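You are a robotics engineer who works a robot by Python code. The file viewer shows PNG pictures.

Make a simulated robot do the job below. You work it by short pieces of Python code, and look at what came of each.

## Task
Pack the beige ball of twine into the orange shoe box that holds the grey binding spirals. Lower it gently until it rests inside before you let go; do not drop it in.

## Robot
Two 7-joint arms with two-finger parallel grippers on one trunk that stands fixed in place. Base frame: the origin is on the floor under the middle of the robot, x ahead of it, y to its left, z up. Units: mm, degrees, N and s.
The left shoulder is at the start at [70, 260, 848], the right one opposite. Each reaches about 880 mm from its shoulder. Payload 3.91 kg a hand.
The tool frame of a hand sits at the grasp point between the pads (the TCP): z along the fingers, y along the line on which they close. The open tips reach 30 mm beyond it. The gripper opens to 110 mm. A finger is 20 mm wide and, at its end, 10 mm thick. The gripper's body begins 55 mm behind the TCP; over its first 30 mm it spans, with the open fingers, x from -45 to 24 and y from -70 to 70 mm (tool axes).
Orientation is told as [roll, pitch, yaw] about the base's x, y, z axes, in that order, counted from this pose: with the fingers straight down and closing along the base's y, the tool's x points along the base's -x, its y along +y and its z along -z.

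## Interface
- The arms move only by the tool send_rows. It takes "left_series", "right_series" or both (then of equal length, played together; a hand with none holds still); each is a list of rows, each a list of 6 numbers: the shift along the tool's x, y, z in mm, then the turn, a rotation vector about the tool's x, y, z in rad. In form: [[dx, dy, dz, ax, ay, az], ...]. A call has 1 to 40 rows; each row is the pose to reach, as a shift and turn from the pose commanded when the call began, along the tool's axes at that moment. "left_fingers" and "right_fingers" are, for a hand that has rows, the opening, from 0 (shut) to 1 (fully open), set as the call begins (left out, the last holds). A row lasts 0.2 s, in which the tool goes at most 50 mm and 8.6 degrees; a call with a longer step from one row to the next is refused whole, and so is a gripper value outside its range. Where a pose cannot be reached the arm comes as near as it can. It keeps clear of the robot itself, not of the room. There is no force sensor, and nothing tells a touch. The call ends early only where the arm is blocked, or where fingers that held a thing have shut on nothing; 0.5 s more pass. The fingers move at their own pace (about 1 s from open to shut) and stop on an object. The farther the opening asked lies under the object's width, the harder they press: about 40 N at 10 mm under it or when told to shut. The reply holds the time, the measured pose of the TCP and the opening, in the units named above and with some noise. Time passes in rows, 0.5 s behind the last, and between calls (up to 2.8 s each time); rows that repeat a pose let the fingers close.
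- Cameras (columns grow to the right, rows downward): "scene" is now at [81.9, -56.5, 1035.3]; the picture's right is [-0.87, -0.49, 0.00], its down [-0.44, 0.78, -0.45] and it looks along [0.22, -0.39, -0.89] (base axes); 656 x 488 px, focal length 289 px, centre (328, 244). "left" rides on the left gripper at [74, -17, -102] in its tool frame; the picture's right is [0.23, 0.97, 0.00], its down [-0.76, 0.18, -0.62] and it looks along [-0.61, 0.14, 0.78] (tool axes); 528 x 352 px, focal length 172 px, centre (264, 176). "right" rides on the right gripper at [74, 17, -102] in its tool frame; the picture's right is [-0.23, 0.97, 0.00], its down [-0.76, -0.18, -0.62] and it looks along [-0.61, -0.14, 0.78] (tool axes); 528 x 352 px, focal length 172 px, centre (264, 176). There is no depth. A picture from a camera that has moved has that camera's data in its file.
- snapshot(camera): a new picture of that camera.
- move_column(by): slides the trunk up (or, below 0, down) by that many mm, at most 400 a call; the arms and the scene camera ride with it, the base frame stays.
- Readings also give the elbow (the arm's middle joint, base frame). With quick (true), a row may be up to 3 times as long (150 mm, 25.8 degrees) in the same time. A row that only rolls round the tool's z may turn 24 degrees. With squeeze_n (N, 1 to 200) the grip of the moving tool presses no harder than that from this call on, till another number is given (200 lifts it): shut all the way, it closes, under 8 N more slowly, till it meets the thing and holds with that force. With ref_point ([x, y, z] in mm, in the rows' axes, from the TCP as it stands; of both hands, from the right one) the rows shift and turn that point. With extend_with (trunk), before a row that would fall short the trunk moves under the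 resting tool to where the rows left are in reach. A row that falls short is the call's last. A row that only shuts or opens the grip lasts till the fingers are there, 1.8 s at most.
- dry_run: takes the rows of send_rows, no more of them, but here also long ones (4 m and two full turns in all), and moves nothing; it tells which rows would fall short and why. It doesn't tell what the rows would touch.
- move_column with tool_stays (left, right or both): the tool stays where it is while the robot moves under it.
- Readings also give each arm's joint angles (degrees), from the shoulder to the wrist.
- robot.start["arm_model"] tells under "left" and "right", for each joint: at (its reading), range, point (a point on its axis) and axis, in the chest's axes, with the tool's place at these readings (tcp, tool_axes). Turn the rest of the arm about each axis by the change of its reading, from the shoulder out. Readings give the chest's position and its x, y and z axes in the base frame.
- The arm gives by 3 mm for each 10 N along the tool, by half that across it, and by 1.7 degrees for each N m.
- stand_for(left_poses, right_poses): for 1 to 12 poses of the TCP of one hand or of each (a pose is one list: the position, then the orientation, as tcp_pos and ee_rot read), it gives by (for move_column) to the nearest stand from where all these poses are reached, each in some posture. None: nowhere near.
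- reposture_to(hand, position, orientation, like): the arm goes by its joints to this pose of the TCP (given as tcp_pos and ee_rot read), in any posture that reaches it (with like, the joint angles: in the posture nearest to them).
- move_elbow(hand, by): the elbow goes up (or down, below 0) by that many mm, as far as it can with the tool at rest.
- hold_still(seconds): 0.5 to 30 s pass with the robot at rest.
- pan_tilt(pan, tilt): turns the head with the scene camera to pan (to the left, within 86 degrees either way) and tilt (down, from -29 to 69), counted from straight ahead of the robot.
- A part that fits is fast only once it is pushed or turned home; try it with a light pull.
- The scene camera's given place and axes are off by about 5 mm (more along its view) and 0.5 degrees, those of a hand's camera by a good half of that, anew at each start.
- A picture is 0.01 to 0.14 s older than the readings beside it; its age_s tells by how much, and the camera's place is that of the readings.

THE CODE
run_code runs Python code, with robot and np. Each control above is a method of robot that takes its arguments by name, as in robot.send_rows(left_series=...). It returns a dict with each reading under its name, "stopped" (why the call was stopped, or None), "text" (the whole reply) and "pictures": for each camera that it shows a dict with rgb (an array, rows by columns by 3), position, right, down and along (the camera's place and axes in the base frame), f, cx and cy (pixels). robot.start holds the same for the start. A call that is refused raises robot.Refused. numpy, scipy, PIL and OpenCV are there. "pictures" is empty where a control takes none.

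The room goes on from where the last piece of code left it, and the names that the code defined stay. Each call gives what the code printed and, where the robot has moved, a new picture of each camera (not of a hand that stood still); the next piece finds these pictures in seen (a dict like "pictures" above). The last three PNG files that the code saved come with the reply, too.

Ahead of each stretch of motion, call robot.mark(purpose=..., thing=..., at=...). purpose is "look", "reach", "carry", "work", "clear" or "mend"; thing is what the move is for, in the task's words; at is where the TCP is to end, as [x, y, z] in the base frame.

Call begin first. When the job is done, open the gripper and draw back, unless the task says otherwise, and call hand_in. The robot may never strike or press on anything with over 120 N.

Request:
begin()

```text
The code runs in /workdir/runs/start0.
time_s: 0.0
left_tcp_pos: [387.1, 0.5, 383.1]
left_ee_rot: [0.0, 0.1, 0.0]
left_grip_width: 110.3
left_joint angles: [10.1, -7.3, -40.0, 99.7, 2.5, -112.2, 38.2]
left_elbow: [159.9, 191.4, 484.8]
right_tcp_pos: [257.1, -379.3, 361.3]
right_ee_rot: [0.1, 0.0, -0.1]
right_grip_width: 110.3
right_joint angles: [10.8, 60.0, -43.1, 124.9, -83.6, -41.1, 137.0]
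right_elbow: [131.7, -575.0, 652.0]
trunk travel left (down, up): [-358.0, 582.0]
chest position: [0.3, 0.3, 846.5]
chest axes: [[1.0, -0.0002, -0.0001], [0.0002, 1.0, 0.0002], [0.0001, -0.0002, 1.0]]
head pan, tilt: [-60.5, 63.1]
at 0 s; pictures: scene, right, left
```

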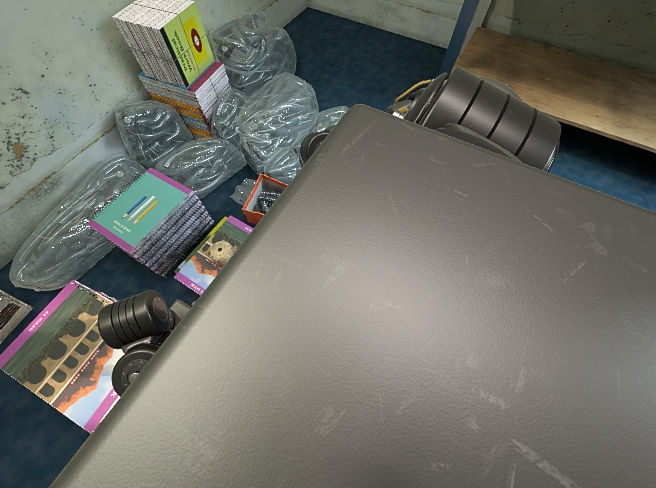

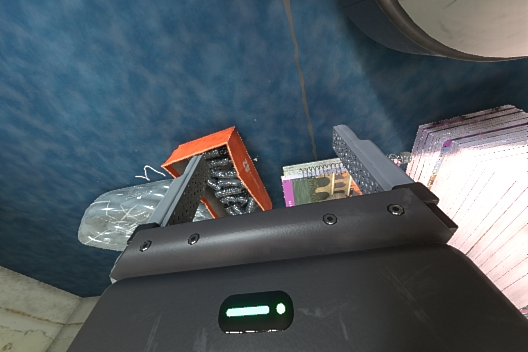

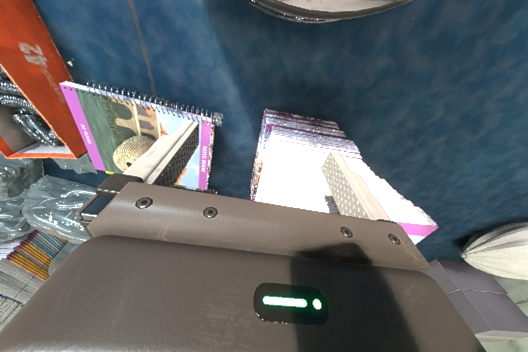

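```python
from PIL import Image
import json
print(robot.start.keys())
for k,p in robot.start['pictures'].items():
    print(k,{a:b for a,b in p.items() if a!='rgb'})
print(robot.start['arm_model'])
def save(p,name,box=None,s=2):
    im=Image.fromarray(np.asarray(p['rgb']).astype('uint8'))
    if box: im=im.crop(box)
    im=im.resize((int(im.width*s),int(im.height*s)),Image.LANCZOS); im.save(name)
P=robot.start['pictures']
save(P['scene'],'a.png',(100,100,360,340),4)
save(P['right'],'b.png',None,2.5)
save(P['left'],'c.png',None,2.5)
```

```text
dict_keys(['stopped', 'text', 'time_s', 'left_tcp_pos', 'left_ee_rot', 'left_grip_width', 'left_joint angles', 'left_elbow', 'right_tcp_pos', 'right_ee_rot', 'right_grip_width', 'right_joint angles', 'right_elbow', 'trunk travel left (down, up)', 'chest position', 'chest axes', 'head pan, tilt', 'pictures', 'arm_model'])
scene {'position': array([  81.9,  -56.5, 1035.3]), 'right': array([-0.8709, -0.4915,  0.    ]), 'down': array([-0.4383,  0.7766, -0.4525]), 'along': array([ 0.2224, -0.3941, -0.8917]), 'f': 289.0, 'cx': 328.0, 'cy': 244.0, 'age_s': 0.029}
right {'position': array([ 182.8, -361.2,  464.4]), 'right': array([ 2.265e-01,  9.740e-01, -2.000e-04]), 'down': array([ 0.762 , -0.177 ,  0.6229]), 'along': array([ 0.6067, -0.1412, -0.7823]), 'f': 172.4, 'cx': 264.0, 'cy': 176.0, 'age_s': 0.056}
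left {'position': array([313.4, -17.2, 486.4]), 'right': array([-2.269e-01,  9.739e-01,  7.000e-04]), 'down': array([0.762 , 0.1771, 0.6228]), 'along': array([ 0.6065,  0.1418, -0.7823]), 'f': 172.4, 'cx': 264.0, 'cy': 176.0, 'age_s': 0.032}
{'left': {'at': [10.1, -7.35, -39.99, 99.74, 2.48, -112.19, 38.24], 'range': [[-66.0, 170.0], [-23.0, 147.0], [-147.0, 147.0], [2.0, 144.0], [-84.0, 84.0], [-115.0, 115.0], [-172.0, 172.0]], 'point': [[69.9, 188.0, 0.0], [69.9, 260.3, 0.0], [89.7, 245.8, -110.8], [158.7, 192.1, -362.7], [330.3, 44.1, -303.8], [386.7, -0.3, -274.5], [386.7, -0.3, -329.5]], 'axis': [[0.0, -1.0, 0.0002], [0.9845, 0.0, 0.1755], [-0.1741, 0.1281, 0.9764], [-0.6499, -0.7599, -0.0162], [-0.2967, 0.234, 0.9258], [-0.619, -0.7854, 0.0002], [-0.0001, 0.0002, 1.0]], 'slides': [False, False, False, False, False, False, False], 'tcp': [386.7, -0.4, -464.5], 'tool_axes': [[-1.0, 0.0002, -0.0001], [0.0002, 1.0, -0.0002], [0.0001, -0.0002, -1.0]]}, 'right': {'at': [10.85, 60.04, -43.14, 124.94, -83.64, -41.08, 136.96], 'range': [[-66.0, 170.0], [-23.0, 147.0], [-147.0, 147.0], [2.0, 144.0], [-84.0, 84.0], [-115.0, 115.0], [-172.0, 172.0]], 'point': [[69.9, -187.6, 0.1], [69.9, -260.0, 0.1], [80.6, -358.3, -55.5], [131.2, -577.3, -199.1], [293.3, -413.1, -238.9], [256.1, -378.4, -297.4], [256.2, -378.4, -352.4]], 'axis': [[0.0, -1.0, 0.0002], [-0.9821, 0.0, -0.1883], [0.094, -0.8665, -0.4902], [0.5525, -0.3642, 0.7497], [0.5514, -0.5149, -0.6564], [0.6824, 0.7309, -0.0001], [0.0006, -0.0007, -1.0]], 'slides': [False, False, False, False, False, False, False], 'tcp': [256.2, -378.5, -487.4], 'tool_axes': [[-1.0, 0.0, -0.0006], [0.0, 1.0, -0.0007], [0.0006, -0.0007, -1.0]]}}
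at 0 s; pictures: a.png, b.png, c.png
```

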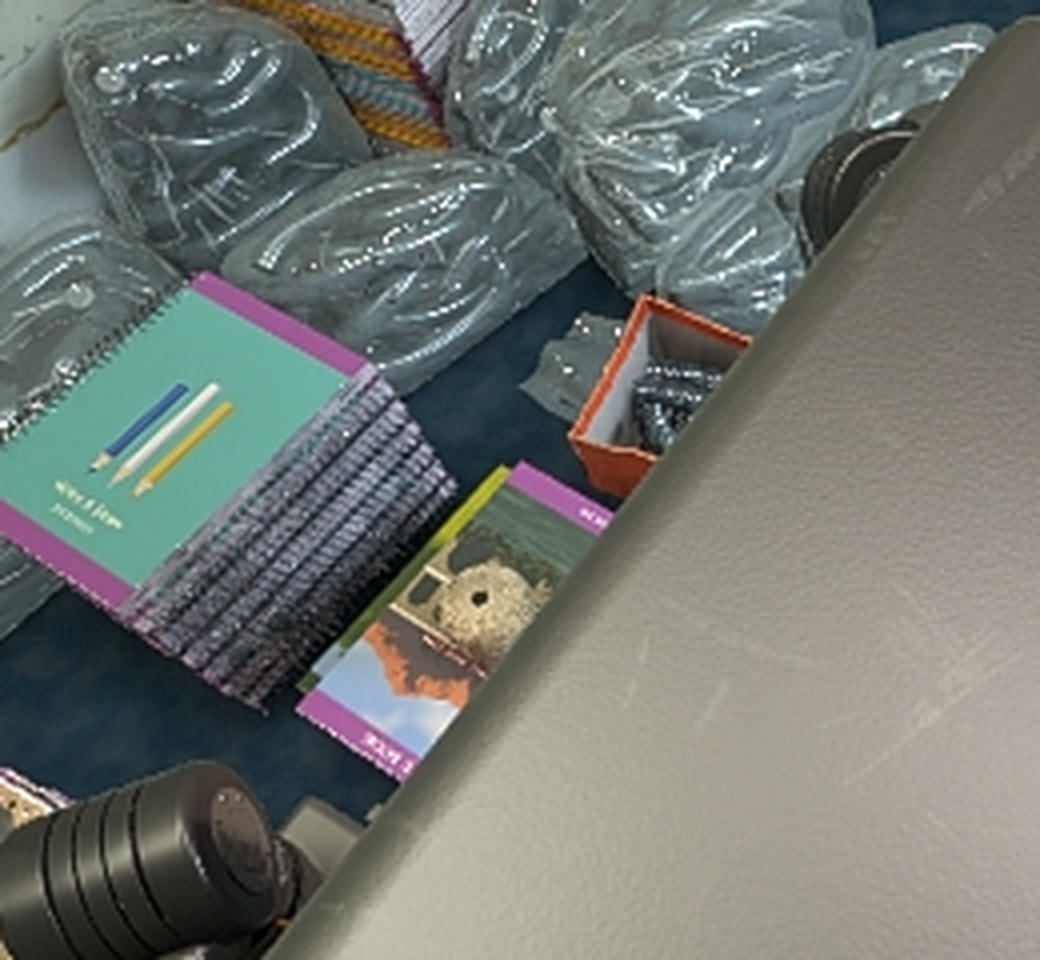

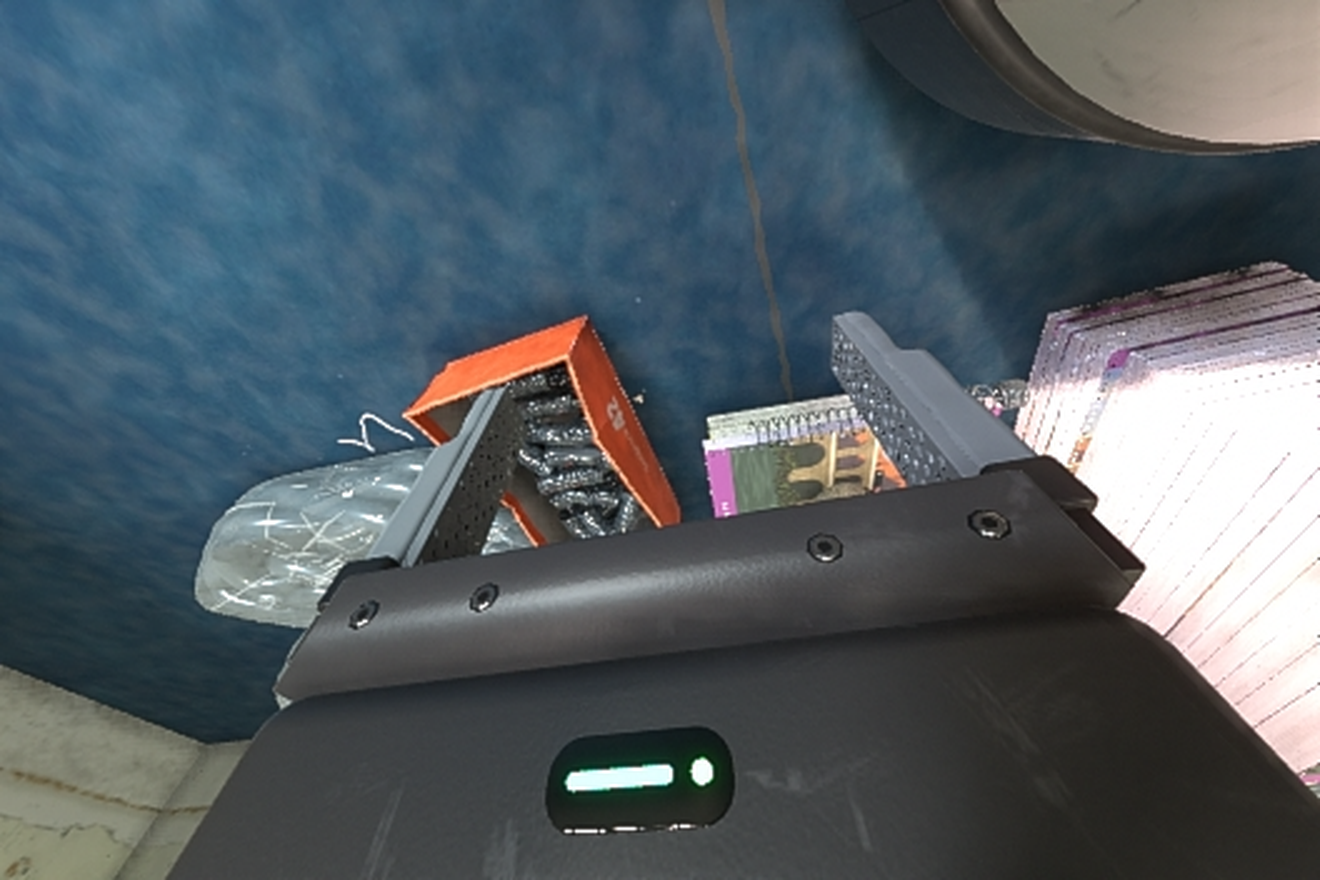

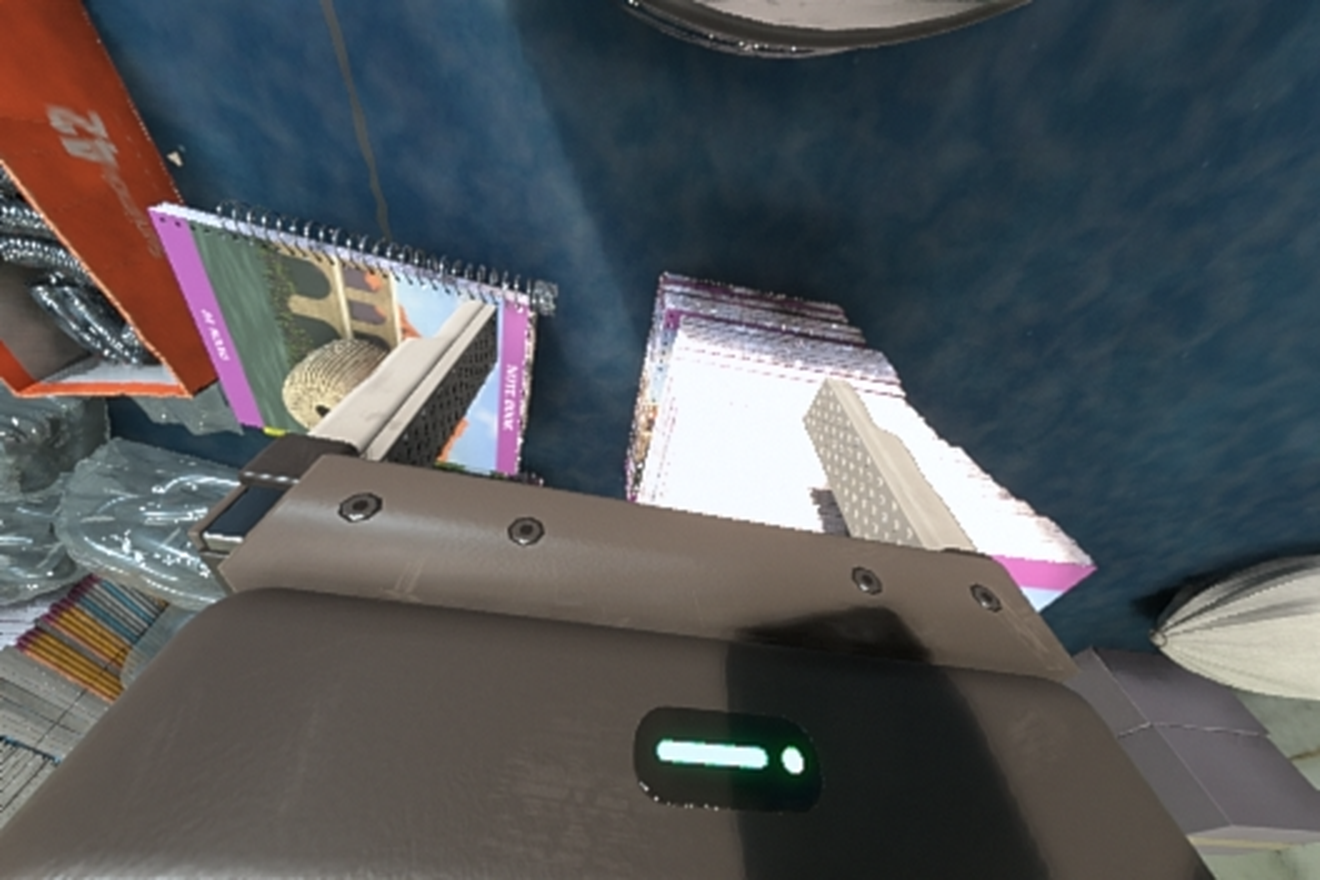

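```python
def ray(p,u,v):
    d=p['along']+p['right']*(u-p['cx'])/p['f']+p['down']*(v-p['cy'])/p['f']
    return np.array(p['position'],float),d/np.linalg.norm(d)
def onz(p,u,v,z):
    o,d=ray(p,u,v); return o+d*(z-o[2])/d[2]
def tri(*obs):
    A=np.zeros((3,3));b=np.zeros(3);rs=[ray(*o) for o in obs]
    for o,d in rs:
        M=np.eye(3)-np.outer(d,d);A+=M;b+=M@o
    x=np.linalg.solve(A,b)
    return x.round(1),[round(float(np.linalg.norm(np.cross(x-o,d))),1) for o,d in rs]
def proj(p,X):
    d=np.array(X,float)-p['position'];z=d@p['along']
    return np.array([p['cx']+p['f']*(d@p['right'])/z,p['cy']+p['f']*(d@p['down'])/z])
S0,R0,L0=P['scene'],P['right'],P['left']
print('hole',tri((S0,100+480/4,100+598/4),(L0,322/2.5,411/2.5)))
print('box corner',tri((S0,100+572/4,100+436/4),(L0,190/2.5,394/2.5)))
print('box corner2',tri((S0,100+645/4,100+296/4),(L0,20/2.5,394/2.5)))
print('book corner',tri((S0,100+520/4,100+462/4),(L0,243/2.5,426/2.5)))
print('book corner',tri((S0,100+297/4,100+711/4),(L0,516/2.5,475/2.5)))
robot.mark(purpose='look',thing='ball of twine and orange shoe box',at=[257,-379,361])
r=robot.pan_tilt(pan=-15,tilt=55)
print(r['text'])
```

```text
hole (array([ 580.1, -241.3,  193.9]), [5.7, 5.7])
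box corner (array([ 666.8, -439.3,  105.1]), [5.4, 5.4])
box corner2 (array([ 708. , -615.4,  103.2]), [4.6, 4.6])
book corner (array([ 685.3, -386.7,  118.1]), [3.7, 3.7])
book corner (array([ 703. , -101.5,  106.4]), [4.5, 4.5])
time_s: 1.5
left_tcp_pos: [387.1, 0.6, 383.1]
left_ee_rot: [0.0, 0.1, 0.0]
left_grip_width: 110.3
left_joint angles: [10.1, -7.3, -40.0, 99.7, 2.5, -112.2, 38.2]
left_elbow: [159.9, 191.4, 484.8]
right_tcp_pos: [257.2, -379.2, 361.3]
right_ee_rot: [0.1, 0.0, -0.1]
right_grip_width: 110.3
right_joint angles: [10.8, 60.0, -43.1, 124.9, -83.6, -41.1, 137.0]
right_elbow: [131.7, -575.0, 652.0]
trunk travel left (down, up): [-358.0, 582.0]
chest position: [0.3, 0.3, 846.5]
chest axes: [[1.0, 0.0, -0.0001], [0.0, 1.0, 0.0002], [0.0001, -0.0002, 1.0]]
head pan, tilt: [-15.1, 54.9]
at 2 s; pictures: scene
```

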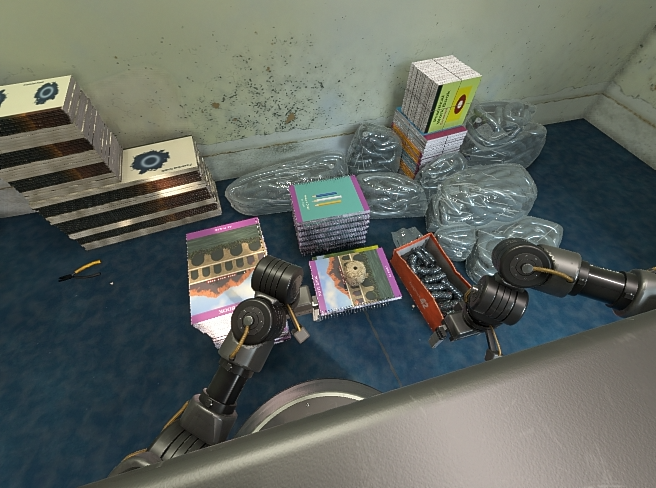

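```python
S1=seen['scene']
print({a:b for a,b in S1.items() if a!='rgb'})
def avg(cam,n=6):
    ps=[robot.snapshot(camera=cam)['pictures'][cam] for i in range(n)]
    p=dict(ps[-1]); p['rgb']=np.mean([q['rgb'].astype(float) for q in ps],axis=0)
    for k in ['position','right','down','along']: p[k]=np.mean([q[k] for q in ps],axis=0)
    return p
S1=avg('scene');L1=avg('left');R1=avg('right')
save(S1,'a.png',(300,220,480,350),7)
save(L1,'b.png',(0,40,240,220),5)
save(R1,'c.png',(140,110,380,240),5)
```

```text
{'position': array([ 121.7,  -19.5, 1045.1]), 'right': array([-2.597e-01, -9.657e-01, -2.000e-04]), 'down': array([-0.7906,  0.2127, -0.5742]), 'along': array([ 0.5545, -0.1489, -0.8187]), 'f': 289.0, 'cx': 328.0, 'cy': 244.0, 'age_s': 0.023}
at 2 s; pictures: a.png, b.png, c.png
```

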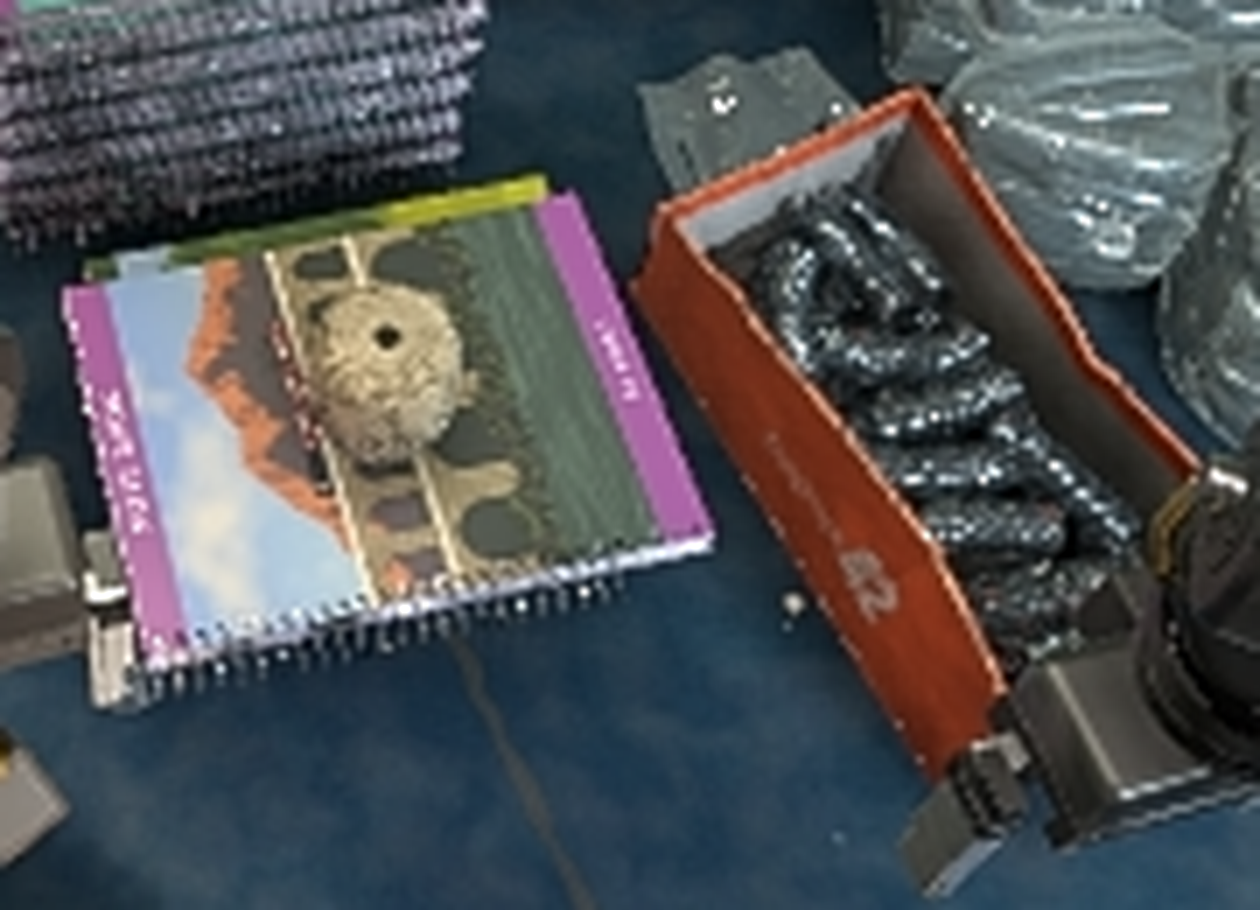

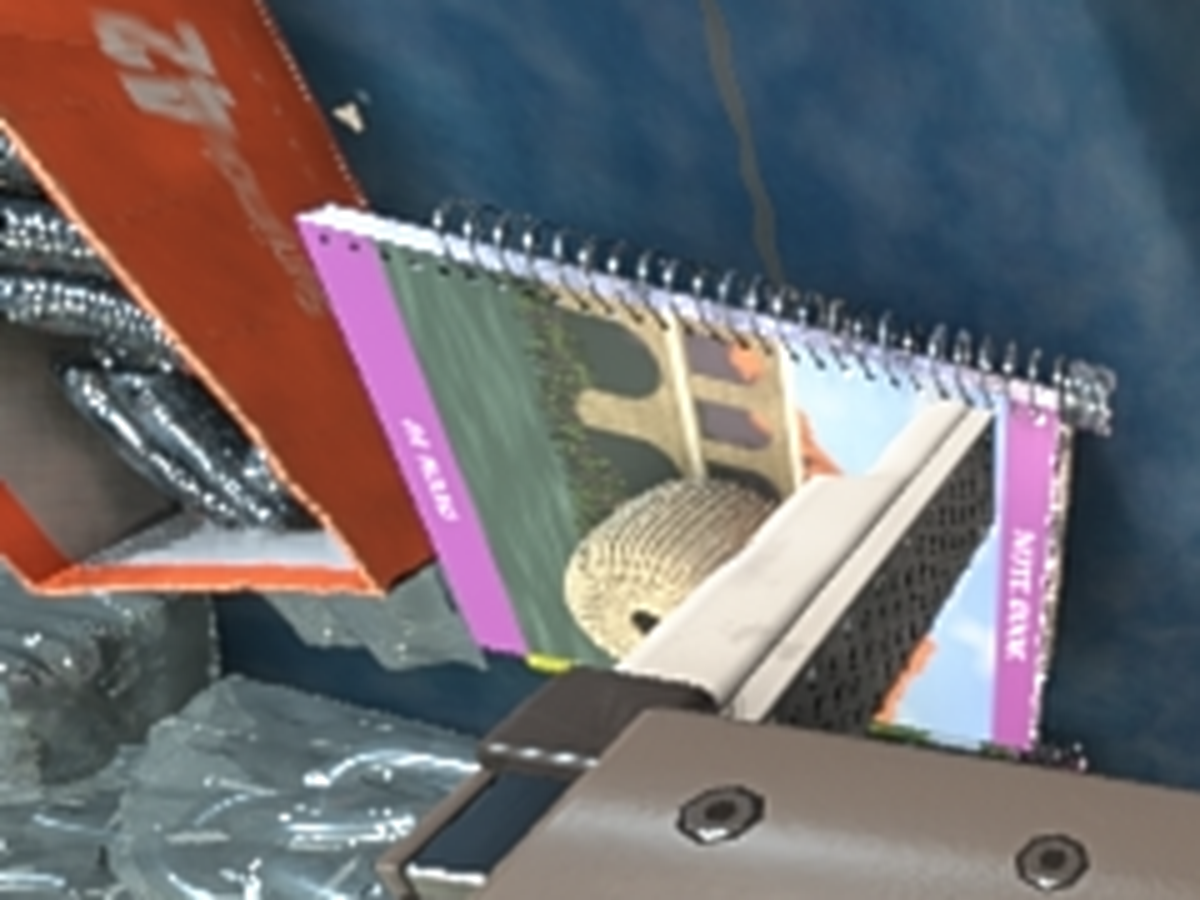

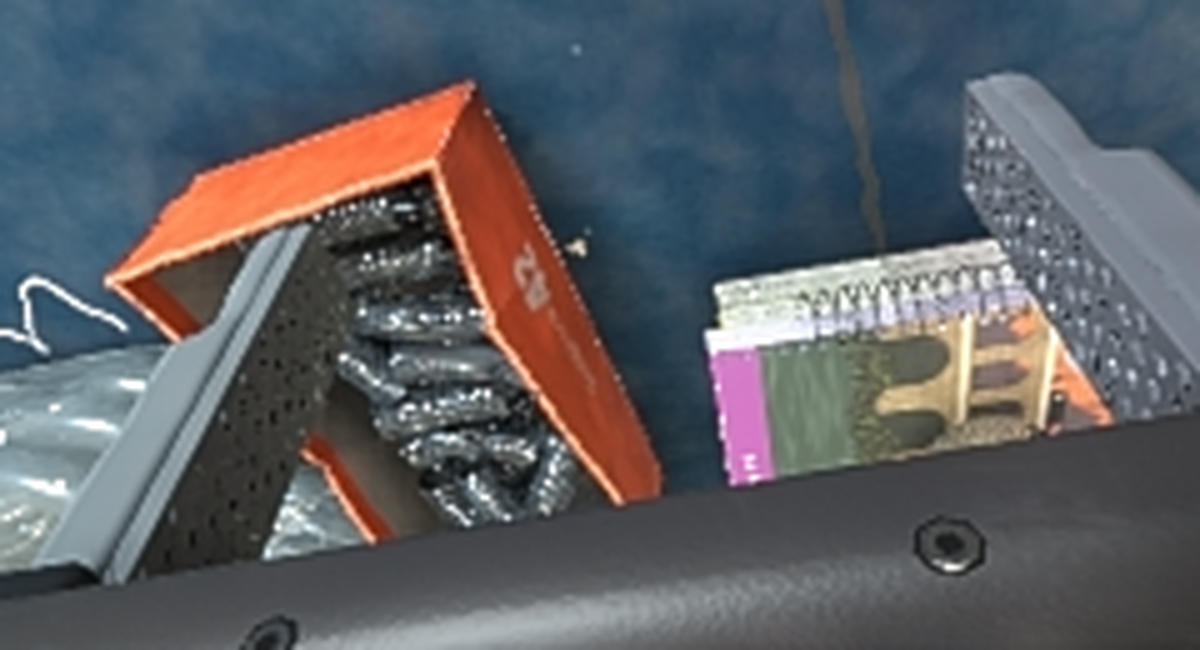

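```python
s=lambda u,v:(S1,300+u/7,220+v/7)
l=lambda u,v:(L1,u/5,40+v/5)
rr=lambda u,v:(R1,140+u/5,110+v/5)
s0=lambda u,v:(S0,100+u/4,100+v/4)
print('hole',tri(s(387,336),l(644,622),s0(480,598)), tri(s(387,336),l(644,622)))
print('book near right',tri(s(711,531),l(298,219),rr(709,352)),tri(l(298,219),rr(709,352)))
print('book far right',tri(s(573,192),l(480,648)))
print('book far left',tri(s(64,288),l(1030,750)))
print('crumb',tri(s(794,603),l(350,117),rr(577,247)),tri(l(350,117),rr(577,247)))
print('box far left',tri(s(664,210),l(383,594)))
print('box far right',tri(s(917,88),l(35,592)))
print('box near left',tri(s(1003,690),rr(433,165)))
print('box near left bottom',onz(*rr(473,82),0),onz(*s(935,785),0))
print('box near right bottom',onz(*rr(197,177),0))
print('box near right',onz(*rr(106,279),110))
print('box far left bottom',onz(*s(632,290),0))
print('ball sides',onz(*s(310,385),155),onz(*s(467,370),155))
print('ball ends',onz(*s(388,283),155),onz(*s(383,468),155))
print('left wall kink',tri(s(935,545),rr(490,330)))
print('right wall kink',tri(s(1100,365),rr(318,455)))
print('spiral end',tri(s(1128,535),rr(345,360)))
print('spiral',tri(s(925,412),rr(460,408)))
print('spiral',tri(s(1000,522),rr(420,320)))
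```

```text
hole (array([ 577.5, -239. ,  196.5]), [1.8, 5.6, 6.1]) (array([ 573.6, -238.5,  197. ]), [2.8, 2.8])
book near right (array([ 468.4, -378.7,  123.2]), [2.4, 2.5, 3.7]) (array([ 468.5, -380.1,  123.2]), [2.9, 2.9])
book far right (array([ 676.3, -385. ,  121.6]), [1.1, 1.1])
book far left (array([ 693.2, -101.8,  114.3]), [2.6, 2.6])
crumb (array([ 463.1, -451.7,    4.8]), [3.1, 2.3, 5.1]) (array([ 464.4, -453.9,    3.8]), [3.6, 3.6])
box far left (array([ 660.2, -434. ,  109.2]), [0.0, 0.0])
box far right (array([ 701.2, -609.7,  108.4]), [0.8, 0.8])
box near left (array([ 373.9, -509.7,   50.6]), [2.8, 2.8])
box near left bottom [ 351.39699322 -484.88334657    0.        ] [ 351.46084437 -478.79875519    0.        ]
box near right bottom [ 370.36448593 -666.78237541    0.        ]
box near right [ 367.52236522 -668.93129374  110.        ]
box far left bottom [ 673.84448366 -441.0345963     0.        ]
ball sides [ 581.82463442 -202.01221892  155.        ] [ 569.53100894 -280.64488837  155.        ]
ball ends [ 628.67468835 -258.3578143   155.        ] [ 528.65704328 -222.97647714  155.        ]
left wall kink (array([ 436.7, -486.8,  115.1]), [2.9, 2.9])
right wall kink (array([ 507.3, -618.1,  112.1]), [1.4, 1.4])
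spiral end (array([ 394.7, -536.7,  179. ]), [3.2, 3.2])
spiral (array([ 523.5, -539.9,   72. ]), [3.6, 3.6])
spiral (array([ 451.4, -541.2,   76.2]), [0.5, 0.5])
at 2 s; pictures: none, as the robot has not moved
```

```python
print('near left rim',onz(*rr(433,165),110))
save(S1,'a.png',(170,160,400,380),5)
for yaw in (10,-35,-80,100):
    try:
        r=robot.stand_for(right_poses=[[575,-240,300,0,0,yaw],[575,-240,160,0,0,yaw],[520,-550,260,0,0,yaw],[520,-550,90,0,0,yaw]])
        print(yaw,r['text'])
    except Exception as e: print(yaw,e)
```

```text
near left rim [ 344.76208451 -486.31751425  110.        ]
10 by: -300.0
-35 by: -200.0
-80 by: -300.0
100 by: -300.0
at 2 s; pictures: scene, a.png
```

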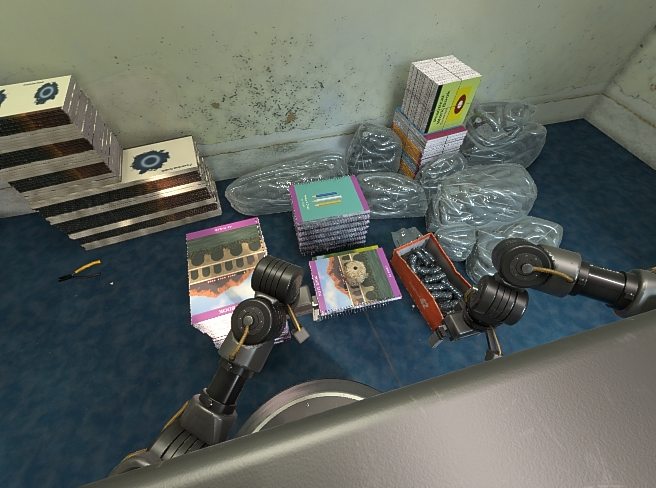

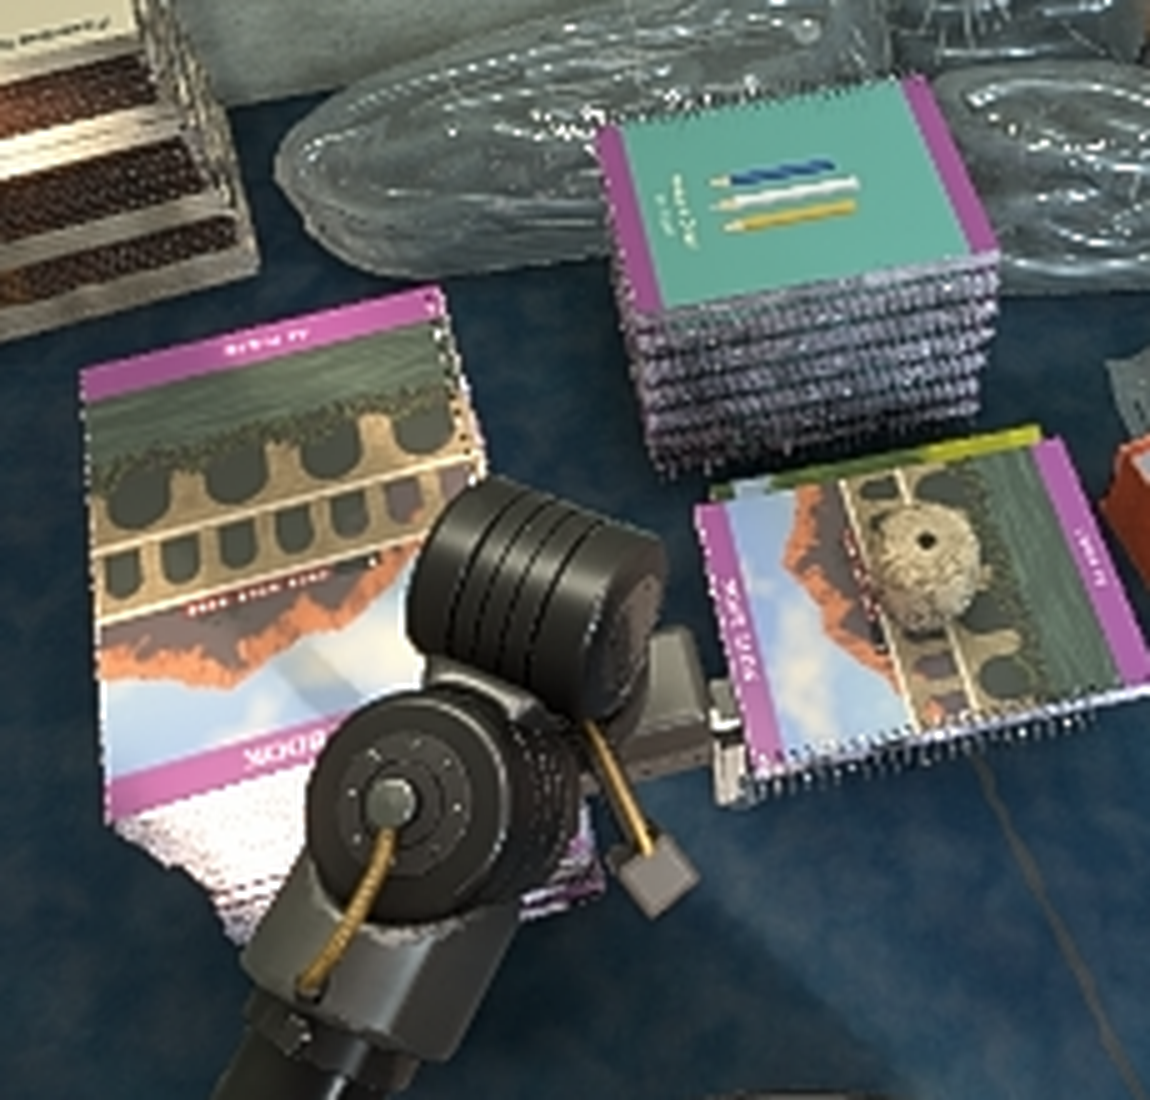

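```python
s5=lambda u,v:(S1,170+u/5,160+v/5)
c=tri(s5(108,820),(L0,1095/2.5,570/2.5));print('left stack near-left top',c)
zt=c[0][2]
print(onz(*s5(80,372),zt),onz(*s5(440,287),zt))
print('bottom near',onz(L0,665/2.5,272/2.5,0),onz(L0,840/2.5,305/2.5,0))
print('green stack bottom',onz(*s5(658,478),0),onz(*s5(978,415),0))
print('green top',tri(s5(998,250),s0(372,365)),tri(s5(638,313),s0(118,608)))
from scipy.spatial.transform import Rotation as Rot
from scipy.optimize import least_squares
AM=robot.start['arm_model']
def fk(hand,q):
    m=AM[hand];R=np.eye(3);t=np.zeros(3);pts=[]
    for i in range(7):
        a=np.array(m['axis'][i]);a=a/np.linalg.norm(a);p=np.array(m['point'][i])
        pts.append(R@p+t)
        Ri=Rot.from_rotvec(a*np.radians(q[i]-m['at'][i])).as_matrix()
        t=R@(p-Ri@p)+t;R=R@Ri
    return R@np.array(m['tcp'])+t,R@np.array(m['tool_axes']).T,pts
R00=np.diag([-1.,1,-1])
def Rof(rpy): return Rot.from_euler('xyz',rpy,degrees=True).as_matrix()@R00
def ik(hand,pos,rpy,cz,q0,w=0.02):
    m=AM[hand];lo,hi=np.array(m['range']).T;Rt=Rof(rpy);pt=np.array(pos)-[0,0,cz]
    q0=np.clip(q0,lo+.01,hi-.01)
    def f(q):
        p,R,_=fk(hand,q)
        return np.r_[p-pt,300*Rot.from_matrix(R@Rt.T).as_rotvec(),w*(q-q0)]
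    r=least_squares(f,q0,bounds=(lo,hi))
    return r.x,np.linalg.norm(r.fun[:6])
np.set_printoptions(suppress=True,precision=1,linewidth=160)
for hand,pos in (('left',[387,0,383]),('right',[257,-379,361])):
    q=np.array(AM[hand]['at'])
    for dz in range(0,-351,-50):
        q,e=ik(hand,pos,[0,0,0],847+dz,q);print(hand,dz,q,round(e,1),fk(hand,q)[2][3]+[0,0,847+dz])
```

```text
left stack near-left top (array([444.2, 237.5, 358. ]), [0.4, 0.4])
[730.45670751 254.23959842 358.        ] [740.94233135  39.20517639 358.        ]
bottom near [459.00241848  22.69035718   0.        ] [449.3320959  228.24954772   0.        ]
green stack bottom [800.22788325 -84.24548781   0.        ] [ 791.50401149 -371.74493414    0.        ]
green top (array([ 770.9, -353.2,  247.5]), [1.6, 1.6]) (array([756.2, -83.8, 278.6]), [2.6, 2.6])
left 0 [  10.1   -7.3  -39.9   99.8    2.5 -112.3   38.2] 0.0 [158.9 192.1 484.3]
left -50 [  10.5   -8.5  -38.6  104.7    0.  -115.    39.4] 24.9 [161.2 185.4 436.2]
left -100 [  10.9   -8.8  -38.5  108.7    0.  -115.    39.4] 60.4 [164.1 183.  387.5]
left -150 [  11.7   -9.5  -38.4  112.4    0.  -115.    39.4] 95.1 [169.  179.1 339.7]
left -200 [  13.   -10.4  -38.2  115.4    0.  -115.    39.4] 129.2 [176.4 172.9 293.3]
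left -250 [  14.8  -11.8  -37.9  117.7    0.  -115.    39.4] 162.5 [187.2 164.1 249. ]
left -300 [  17.4  -13.8  -37.3  118.9    0.  -115.    39.4] 195.0 [202. 152. 208.]
left -350 [  21.   -16.4  -36.3  118.7    0.  -115.    39.4] 226.3 [221.7 135.8 172.1]
right 0 [ 11.1  60.1 -43.1 125.  -83.9 -40.8 137.1] 0.0 [ 131.9 -577.7  648.8]
right -50 [ 30.3  66.4 -61.9 134.6 -84.  -34.7 150.5] 0.0 [ 171.6 -595.9  652.4]
right -100 [ 53.5  69.6 -81.3 143.2 -84.  -28.  161.1] 0.0 [ 201.6 -604.1  655.5]
right -150 [ 110.9   63.6 -147.   144.   -57.5  -22.   158.7] 18.3 [ 250.3 -591.5  738.2]
right -200 [ 123.5   65.9 -147.   144.   -63.    -8.4  158.4] 39.6 [ 225.7 -598.6  719.3]
right -250 [ 137.    66.6 -147.   144.   -68.2    5.5  158.7] 52.9 [ 202.  -600.5  700.7]
right -300 [ 150.3   65.5 -147.   144.   -72.1   18.8  159.1] 57.6 [ 177.9 -597.2  684.2]
right -350 [ 162.8   62.7 -147.   144.   -74.3   30.7  159.7] 53.2 [ 150.5 -588.5  669.5]
at 2 s; pictures: none, as the robot has not moved
```

```python
from scipy.spatial.transform import Slerp
cmd={'right':(np.array([257.1,-379.3,361.3]),Rof([0,0,0])),'left':(np.array([387.1,0.5,383.1]),Rof([0,0,0]))}
def rows_from(hand,poses):
    p0,Ra=cmd[hand]
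    return [list(map(float,np.r_[Ra.T@(np.array(p)-p0),Rot.from_matrix(Ra.T@R).as_rotvec()])) for p,R in poses]
def ease(n): 
    t=np.arange(1,n+1)/n; return 0.5-0.5*np.cos(np.pi*t)
def line(hand,p1,rpy,n):
    p0,Ra=cmd[hand];sl=Slerp([0,1],Rot.from_matrix([Ra,Rof(rpy)]))
    return [(p0+(np.array(p1)-p0)*t,sl(min(t,1)).as_matrix()) for t in ease(n)]
for yaw in (-80,-45,10):
    q=np.array(AM['right']['at'])
    for p,R in line('right',[572,-240,320],[0,0,yaw],16):
        q,e=ik('right',p,Rot.from_matrix(R@R00).as_euler('xyz',degrees=True),847,q)
    print(yaw,'hover',q,round(e,1))
    for dz in (-150,-180,-220):
        qq=q
        for p in ([575,-240,160],[520,-550,260],[520,-550,100],[590,-540,100]):
            qq,e=ik('right',p,[0,0,yaw],847+dz,qq);print('   ',dz,p,qq,round(e,1),fk('right',qq)[2][3]+[0,0,847+dz])
    print(robot.dry_run(right_series=rows_from('right',line('right',[572,-240,320],[0,0,yaw],16)))['text'])
```

```text
-80 hover [ 43.6  13.7 -28.8  47.2 -78.9 -60.5 170.9] 0.0
    -150 [575, -240, 160] [ 43.8  13.4 -30.2  44.9 -74.8 -59.3 167.3] 0.0 [ 346.5 -332.8  447.5]
    -150 [520, -550, 260] [  40.1   19.4   52.5   52.9  -84.  -111.   111.5] 0.1 [ 308.9 -408.7  442.4]
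    -150 [520, -550, 100] [ 33.7  26.7  14.1  27.9 -32.1 -64.7  82.4] 0.0 [ 280.5 -436.7  435.3]
    -150 [590, -540, 100] [ 46.8  21.4  18.9  10.4  -0.1 -58.8  51.8] 23.7 [ 344.  -407.7  479.9]
    -180 [575, -240, 160] [ 40.8   9.   -9.9  48.8 -84.  -76.7 165.6] 0.1 [ 337.8 -314.   403.6]
    -180 [520, -550, 260] [  37.5   13.8   51.2   69.6  -57.3 -115.    85.4] 0.1 [ 305.7 -374.   392.3]
    -180 [520, -550, 100] [ 29.3  23.4  24.   42.6 -31.3 -77.   78.3] 0.0 [ 262.  -421.7  382.4]
    -180 [590, -540, 100] [ 49.   22.1  18.   10.5  -0.2 -62.3  51.9] 8.9 [ 351.1 -411.6  462.1]
    -220 [575, -240, 160] [  37.2   -5.8   27.    60.1  -83.5 -110.4  143.9] 0.0 [ 320.3 -235.9  342.8]
    -220 [520, -550, 260] [  31.1   18.3   27.9   80.2   -0.6 -115.    47.5] 8.5 [ 276.4 -392.5  337.5]
    -220 [520, -550, 100] [ 27.6  16.6  28.8  57.9  -0.4 -89.8  47.5] 0.0 [ 259.8 -382.6  322.1]
    -220 [590, -540, 100] [ 42.9  19.9  20.6  30.6   1.6 -77.1  50.2] 0.0 [ 331.1 -399.   389.2]
right hand would fall short: row 8, 9, 10, 11, 12, 13, 14, 15, 16 (row 8: joint 5, 7 at its end (1 is at the shoulder); short by 9.0 mm and 2.0 degrees; another posture of the arm reaches the last pose; with extend_with the robot looks for a place from which the rows are in reach)
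-45 hover [ 54.3  19.1 -64.8  49.9 -74.7 -32.2 153.8] 0.0
    -150 [575, -240, 160] [ 54.3  18.  -65.6  46.6 -72.4 -31.4 151.2] 0.0 [ 376.6 -350.1  492.3]
    -150 [520, -550, 260] [ 56.5  51.8 -59.6  55.  -80.5 -17.9 131.2] 0.0 [ 291.2 -540.9  569.7]
    -150 [520, -550, 100] [  56.4   30.2 -120.7   17.8  -41.    29.1  144.6] 0.1 [ 344.6 -427.6  495.7]
    -150 [590, -540, 100] [  57.    23.7 -147.    10.4  -21.2   43.9  172. ] 28.0 [ 352.3 -396.5  483.2]
    -180 [575, -240, 160] [ 55.6  19.8 -63.9  52.5 -78.2 -32.5 156.7] 0.0 [ 379.1 -362.2  472. ]
    -180 [520, -550, 260] [ 59.7  53.8 -61.1  59.2 -84.  -16.7 135. ] 0.0 [ 289.2 -549.5  556.5]
    -180 [520, -550, 100] [ 52.   33.6 -51.   11.  -60.9 -19.   96.5] 0.2 [ 340.7 -449.3  480.2]
    -180 [590, -540, 100] [ 49.1  22.2  17.9  10.4  -0.5 -62.2  17.2] 8.9 [ 351.2 -411.9  462.3]
    -220 [575, -240, 160] [ 59.4  22.1 -66.3  59.8 -84.  -29.5 165.2] 0.0 [ 387.1 -376.1  453.9]
    -220 [520, -550, 260] [ 69.8  57.1 -74.5  65.5 -84.   -9.1 141.4] 0.0 [ 289.  -561.6  555.5]
    -220 [520, -550, 100] [ 57.5  44.7 -81.8  40.2 -62.9  -3.  128.1] 0.0 [ 317.5 -504.2  474.8]
    -220 [590, -540, 100] [  65.5   25.6 -145.8   15.8  -31.4   46.   164.4] 0.1 [ 376.5 -408.   459.1]
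every row is in reach
10 hover [ 55.8  19.5 -69.4  50.6 -73.6 -28.9 101. ] 0.0
    -150 [575, -240, 160] [ 55.7  18.3 -70.2  47.2 -71.5 -28.   98.5] 0.0 [ 380.2 -351.1  498.2]
    -150 [520, -550, 260] [ 58.6  52.5 -65.   56.  -78.7 -14.8  77.9] 0.0 [ 292.5 -543.   576.8]
    -150 [520, -550, 100] [  56.5   30.4 -120.9   18.2  -40.9   29.    89.9] 0.1 [ 344.6 -428.4  496.3]
    -150 [590, -540, 100] [  57.1   23.8 -147.    10.7  -20.7   43.7  117.6] 27.9 [ 352.1 -397.3  483.5]
    -180 [575, -240, 160] [ 57.1  20.3 -68.5  53.3 -76.9 -29.2 103.7] 0.0 [ 382.6 -364.1  478.7]
    -180 [520, -550, 260] [ 60.4  54.  -62.7  59.5 -83.4 -15.8  80.4] 0.0 [ 289.5 -550.1  558.7]
    -180 [520, -550, 100] [ 55.6  35.7 -84.9  21.1 -58.6   4.2  65.3] 0.1 [ 339.9 -455.8  485.8]
    -180 [590, -540, 100] [  59.9   24.2 -147.    11.2  -24.6   46.   114.7] 14.6 [ 361.6 -399.5  468.1]
    -220 [575, -240, 160] [ 59.6  22.2 -66.9  59.9 -83.8 -29.2 110.3] 0.0 [ 387.5 -376.4  454.8]
    -220 [520, -550, 260] [ 69.8  57.1 -74.5  65.6 -84.   -9.1  86.5] 0.0 [ 289.1 -561.6  555.5]
    -220 [520, -550, 100] [ 57.5  44.7 -81.8  40.2 -62.9  -3.   73.1] 0.0 [ 317.5 -504.2  474.8]
    -220 [590, -540, 100] [  65.5   25.6 -145.8   15.8  -31.4   46.   109.4] 0.1 [ 376.5 -407.9  459.1]
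every row is in reach
at 2 s; pictures: scene
```

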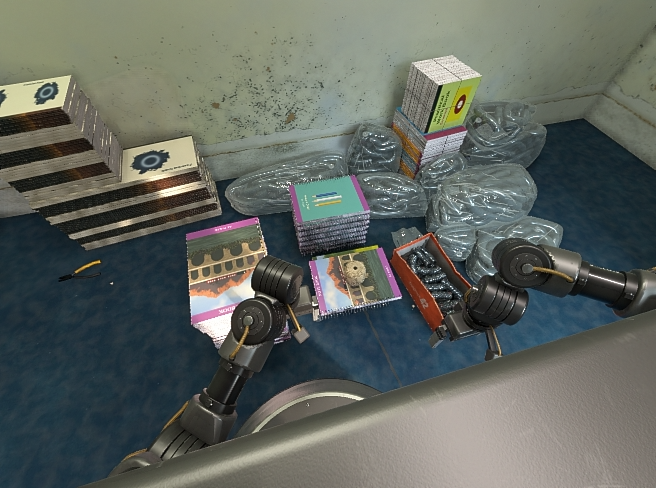

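```python
def ik_sw(hand,pos,rpy,cz,q0,j,val):
    m=AM[hand];Rt=Rof(rpy);pt=np.array(pos)-[0,0,cz]
    def f(q):
        p,R,_=fk(hand,q)
        return np.r_[p-pt,300*Rot.from_matrix(R@Rt.T).as_rotvec(),3*(q[j]-val)]
    r=least_squares(f,q0);return r.x,np.linalg.norm(r.fun)
for dz in (0,-60,-120,-180,-230):
    q=np.array(AM['left']['at'])
    for v in (-5,5,15,25,35,45,60):
        q,e=ik_sw('left',[387,0,383],[0,0,0],847+dz,q,1,v)
        pts=fk('left',q)[2]
        print(dz,q,round(e,1),pts[3]+[0,0,847+dz],pts[4]+[0,0,847+dz])
print(robot.dry_run(right_series=rows_from('right',line('right',[572,-240,320],[0,0,100],20)))['text'])
```

```text
0 [  12.6   -5.   -45.9   99.6   14.7 -112.6   32.3] 0.0 [172.6 205.1 485.8] [326.5  38.3 543.3]
0 [  32.2    1.6  -80.6   94.3   76.8 -122.7    4.6] 11.6 [276.2 240.4 529. ] [319.3  10.2 532.4]
0 [  32.5    3.8  -81.8   97.7   76.9 -122.9    6.3] 38.0 [277.6 254.7 529.4] [313.7  23.4 534.6]
0 [  32.7    5.9  -82.8  100.9   76.8 -122.7    7.7] 64.6 [278.  268.4 529.7] [308.3  36.3 536.7]
0 [  32.7    7.9  -83.6  103.9   76.6 -122.4    9.1] 91.3 [277.6 281.6 530. ] [303.   49.  538.7]
0 [  32.6    9.8  -84.2  106.7   76.4 -121.9   10.3] 118.1 [276.5 294.4 530.4] [297.5  61.4 540.6]
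0 [  32.4   12.7  -85.1  110.8   75.8 -120.8   12.2] 158.4 [273.6 313.3 531.1] [288.9  80.  543.4]
-60 [  17.3   -5.   -48.4  106.6   17.8 -123.2   32.8] 0.0 [201.4 204.2 435.4] [332.5  35.2 530.5]
-60 [  40.6    3.1  -84.7  102.5   74.5 -132.5   13.8] 6.5 [319.2 249.7 501. ] [330.5  16.7 520.7]
-60 [  40.6    5.   -85.3  105.3   74.9 -132.1   14.5] 33.4 [319.  262.7 500.6] [326.4  29.6 521.4]
-60 [  40.6    7.   -85.8  108.    75.2 -131.6   15.1] 60.3 [318.3 275.5 500.4] [322.2  42.4 522. ]
-60 [  40.5    8.9  -86.2  110.5   75.6 -131.    15.6] 87.2 [317.1 288.1 500.3] [317.9  55.1 522.7]
-60 [  40.3   10.8  -86.6  113.    75.9 -130.3   16. ] 114.2 [315.4 300.7 500.4] [313.5  67.7 523.3]
-60 [  40.    13.6  -87.2  116.6   76.3 -129.    16.6] 154.7 [312.  319.3 500.7] [306.4  86.5 524.4]
-120 [  24.6   -5.   -51.9  112.    23.7 -133.9   32.7] 0.0 [243.3 203.  394.3] [340.   30.2 519.2]
-120 [  49.2    3.2  -86.9  108.9   74.2 -141.9   20. ] 6.0 [358.5 250.6 480.6] [341.6  19.1 511.7]
-120 [  49.1    5.1  -87.2  111.3   74.9 -141.4   20.1] 32.9 [358.  263.3 479.9] [339.1  32.  511.2]
-120 [  49.     7.   -87.5  113.5   75.6 -140.7   20.1] 59.9 [357.2 275.9 479.4] [336.4  44.8 510.7]
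-120 [  48.9    9.   -87.7  115.7   76.3 -140.    20.1] 86.9 [355.9 288.6 479. ] [333.5  57.6 510.3]
-120 [  48.7   10.9  -88.   117.9   77.  -139.2   20. ] 113.9 [354.1 301.2 478.8] [330.4  70.4 509.9]
-120 [  48.4   13.8  -88.4  121.1   77.9 -137.9   19.8] 154.3 [350.7 320.3 478.7] [325.1  89.6 509.4]
-180 [  34.3   -5.   -56.   115.5   31.6 -144.4   32.3] 0.0 [295.2 201.7 367.2] [348.9  24.1 509.9]
-180 [  58.6    2.6  -88.1  113.3   76.4 -151.4   23.6] 8.0 [394.2 246.5 470.3] [353.   18.6 504.4]
-180 [  58.5    4.5  -88.2  115.3   77.2 -150.9   23.3] 35.0 [394.1 259.3 469.6] [352.2  31.4 503.2]
-180 [  58.4    6.5  -88.4  117.2   78.1 -150.2   23. ] 61.9 [393.5 272.1 468.9] [351.2  44.2 502.1]
-180 [  58.3    8.4  -88.6  119.2   79.  -149.6   22.7] 88.9 [392.5 285.  468.5] [349.9  57.1 501. ]
-180 [  58.1   10.4  -88.8  121.1   79.8 -148.8   22.3] 115.8 [391.  298.  468.1] [348.3  70.  500. ]
-180 [  57.9   13.4  -89.1  123.9   81.2 -147.6   21.6] 156.1 [387.9 317.7 467.8] [345.2  89.6 498.6]
-230 [  43.8   -5.   -59.3  117.    39.2 -153.    31.6] 0.0 [340.8 200.8 357.9] [357.   18.5 503.9]
-230 [  67.1    1.9  -88.7  115.2   79.6 -159.5   24.9] 10.5 [419.4 241.6 470.1] [362.9  16.4 499.8]
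-230 [  67.     3.8  -88.8  117.    80.5 -159.    24.5] 37.4 [419.6 254.5 469.5] [363.5  29.  498.5]
-230 [  66.9    5.8  -88.9  118.8   81.5 -158.5   24. ] 64.3 [419.4 267.5 469. ] [363.8  41.8 497.2]
-230 [  66.9    7.8  -89.   120.5   82.4 -157.9   23.5] 91.2 [418.7 280.7 468.6] [363.9  54.7 496. ]
-230 [  66.7    9.8  -89.2  122.2   83.4 -157.3   22.9] 118.1 [417.5 294.  468.2] [363.5  67.7 494.8]
-230 [  66.6   12.8  -89.4  124.8   84.8 -156.3   22. ] 158.3 [414.8 314.2 467.9] [362.4  87.4 493.2]
every row is in reach
at 2 s; pictures: scene
```

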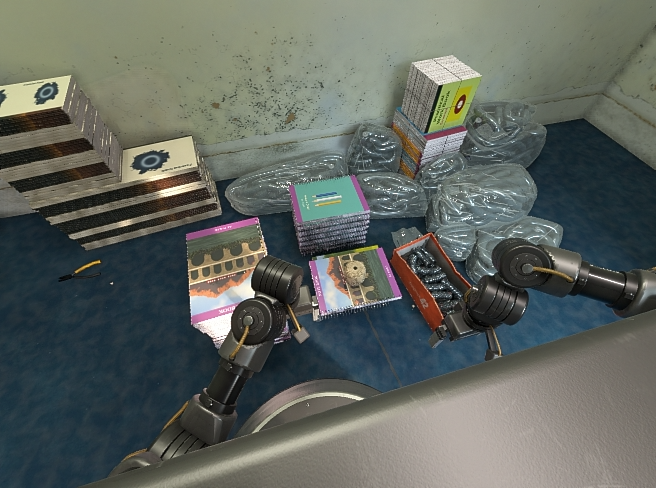

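```python
for tgt,yaw in (([330,330,383],20),([330,380,383],30),([340,150,370],0),([320,440,383],30)):
    q=np.array(AM['left']['at']);worst=0
    for p,R in line('left',tgt,[0,0,yaw],16):
        q,e=ik('left',p,Rot.from_matrix(R@R00).as_euler('xyz',degrees=True),847,q);worst=max(worst,e)
    print(tgt,q,round(worst,1),[x+[0,0,847] for x in fk('left',q)[2][3:6]])
    print(robot.dry_run(left_series=rows_from('left',line('left',tgt,[0,0,yaw],16)))['text'])
for z in (0,100,150,200,250): print(z,onz(S1,320,379,z),onz(S1,238,432,z),onz(L0,790/2.5,55/2.5,z),onz(R0,1200/2.5,153/2.5,z),onz(R0,1000/2.5,85/2.5,z))
```

```text
[330, 330, 383] [  -8.2   -2.2   14.8  123.6    0.  -115.     5. ] 2.0 [array([ 46. , 253.9, 468.2]), array([261.6, 311.7, 539. ]), array([329.3, 329.9, 572. ])]
left hand would fall short: row 10, 11, 12, 13, 14, 15, 16 (row 10: the arm would meet the robot's body; short by 12.0 mm and 1.0 degrees; another posture of the arm reaches the last pose; with extend_with the robot looks for a place from which the rows are in reach)
[330, 380, 383] [  -5.3   -2.4   24.6  121.1    0.  -115.     5.3] 2.1 [array([ 62.8, 257. , 467.5]), array([265.5, 350.3, 538.5]), array([329.2, 379.7, 571.6])]
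left hand would fall short: row 10, 11, 12, 13, 14, 15, 16 (row 10: the arm would meet the robot's body; short by 16.0 mm and 1.0 degrees; another posture of the arm reaches the last pose; with extend_with the robot looks for a place from which the rows are in reach)
[340, 150, 370] [  -4.3    4.   -25.   118.5    4.6 -113.    21. ] 0.0 [array([ 69.9, 273.4, 467.6]), array([273.4, 175.6, 529.6]), array([340. , 150.1, 560. ])]
every row is in reach
[320, 440, 383] [  -2.1   -1.5   35.7  117.8   -0.  -115.    -5.7] 2.0 [array([ 81.3, 268.4, 467.7]), array([262.4, 398.7, 538.6]), array([319.4, 439.6, 571.7])]
left hand would fall short: row 9, 10, 11, 12, 13, 14, 15, 16 (row 9: the arm would meet the robot's body; short by 34.0 mm and 2.0 degrees; another posture of the arm reaches the last pose; with extend_with the robot looks for a place from which the rows are in reach)
0 [306.7 -41.4   0. ] [227.8 234.9   0. ] [261.6  83.6   0. ] [331.4 103.1  -0. ] [239.3 -84.1   0. ]
100 [289.  -39.3 100. ] [217.7 210.6 100. ] [272.2  62.9 100. ] [299.4   3.1 100. ] [ 227.2 -143.8  100. ]
150 [280.1 -38.3 150. ] [212.6 198.4 150. ] [277.6  52.5 150. ] [283.4 -46.9 150. ] [ 221.1 -173.6  150. ]
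200 [271.3 -37.2 200. ] [207.5 186.2 200. ] [282.9  42.1 200. ] [267.4 -96.9 200. ] [ 215.  -203.5  200. ]
250 [262.4 -36.2 250. ] [202.4 174.  250. ] [288.2  31.8 250. ] [ 251.4 -146.9  250. ] [ 208.9 -233.3  250. ]
at 2 s; pictures: scene
```

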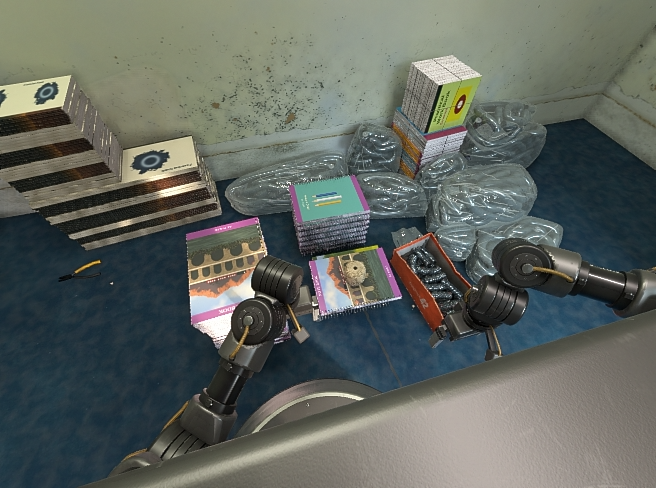

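```python
for tgt,rpy in (([400,420,410],[0,-10,15]),([410,420,430],[0,-15,15]),([400,420,383],[0,0,0])):
    q=np.array(AM['left']['at']);worst=0
    for p,R in line('left',tgt,rpy,16):
        q,e=ik('left',p,Rot.from_matrix(R@R00).as_euler('xyz',degrees=True),847,q);worst=max(worst,e)
    print(tgt,q,round(worst,1),[x+[0,0,847] for x in fk('left',q)[2][3:6]],proj(S1,[tgt[0],tgt[1],0]))
    print(robot.dry_run(left_series=rows_from('left',line('left',tgt,rpy,16)))['text'])
```

```text
[400, 420, 410] [   0.8    6.4   18.   116.6   18.6 -110.3  -19.6] 0.0 [array([104.4, 312.2, 472.6]), array([313.8, 371.6, 558.8]), array([368.1, 411.5, 597.1])] [176.1 388.9]
left hand would fall short: row 8, 9, 10, 11, 12, 13, 14, 15, 16 (row 8: the arm would meet the robot's body; short by 13.0 mm and 1.0 degrees; another posture of the arm reaches the last pose; with extend_with the robot looks for a place from which the rows are in reach)
[410, 420, 430] [   1.     6.7   17.3  119.8   20.6 -108.8  -20.4] 0.0 [array([105.9, 313.3, 472.9]), array([311.2, 367. , 571.6]), array([362.5, 407.3, 613.5])] [176.2 385.6]
left hand would fall short: row 9, 10, 11, 12, 13, 14, 15, 16 (row 9: the arm would meet the robot's body; short by 38.0 mm and 2.0 degrees; another posture of the arm reaches the last pose; with extend_with the robot looks for a place from which the rows are in reach)
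[400, 420, 383] [   5.3    3.3   24.7  108.     1.8 -114.2  -26.5] 1.1 [array([132.9, 294.7, 474.3]), array([336.8, 388.5, 541.2]), array([400. , 420.1, 573. ])] [176.1 388.9]
left hand would fall short: row 7, 8, 9, 10, 11, 12, 13, 14, 15, 16 (row 7: the arm would meet the robot's body; short by 41.0 mm and 0.0 degrees; another posture of the arm reaches the last pose; with extend_with the robot looks for a place from which the rows are in reach)
at 2 s; pictures: scene
```

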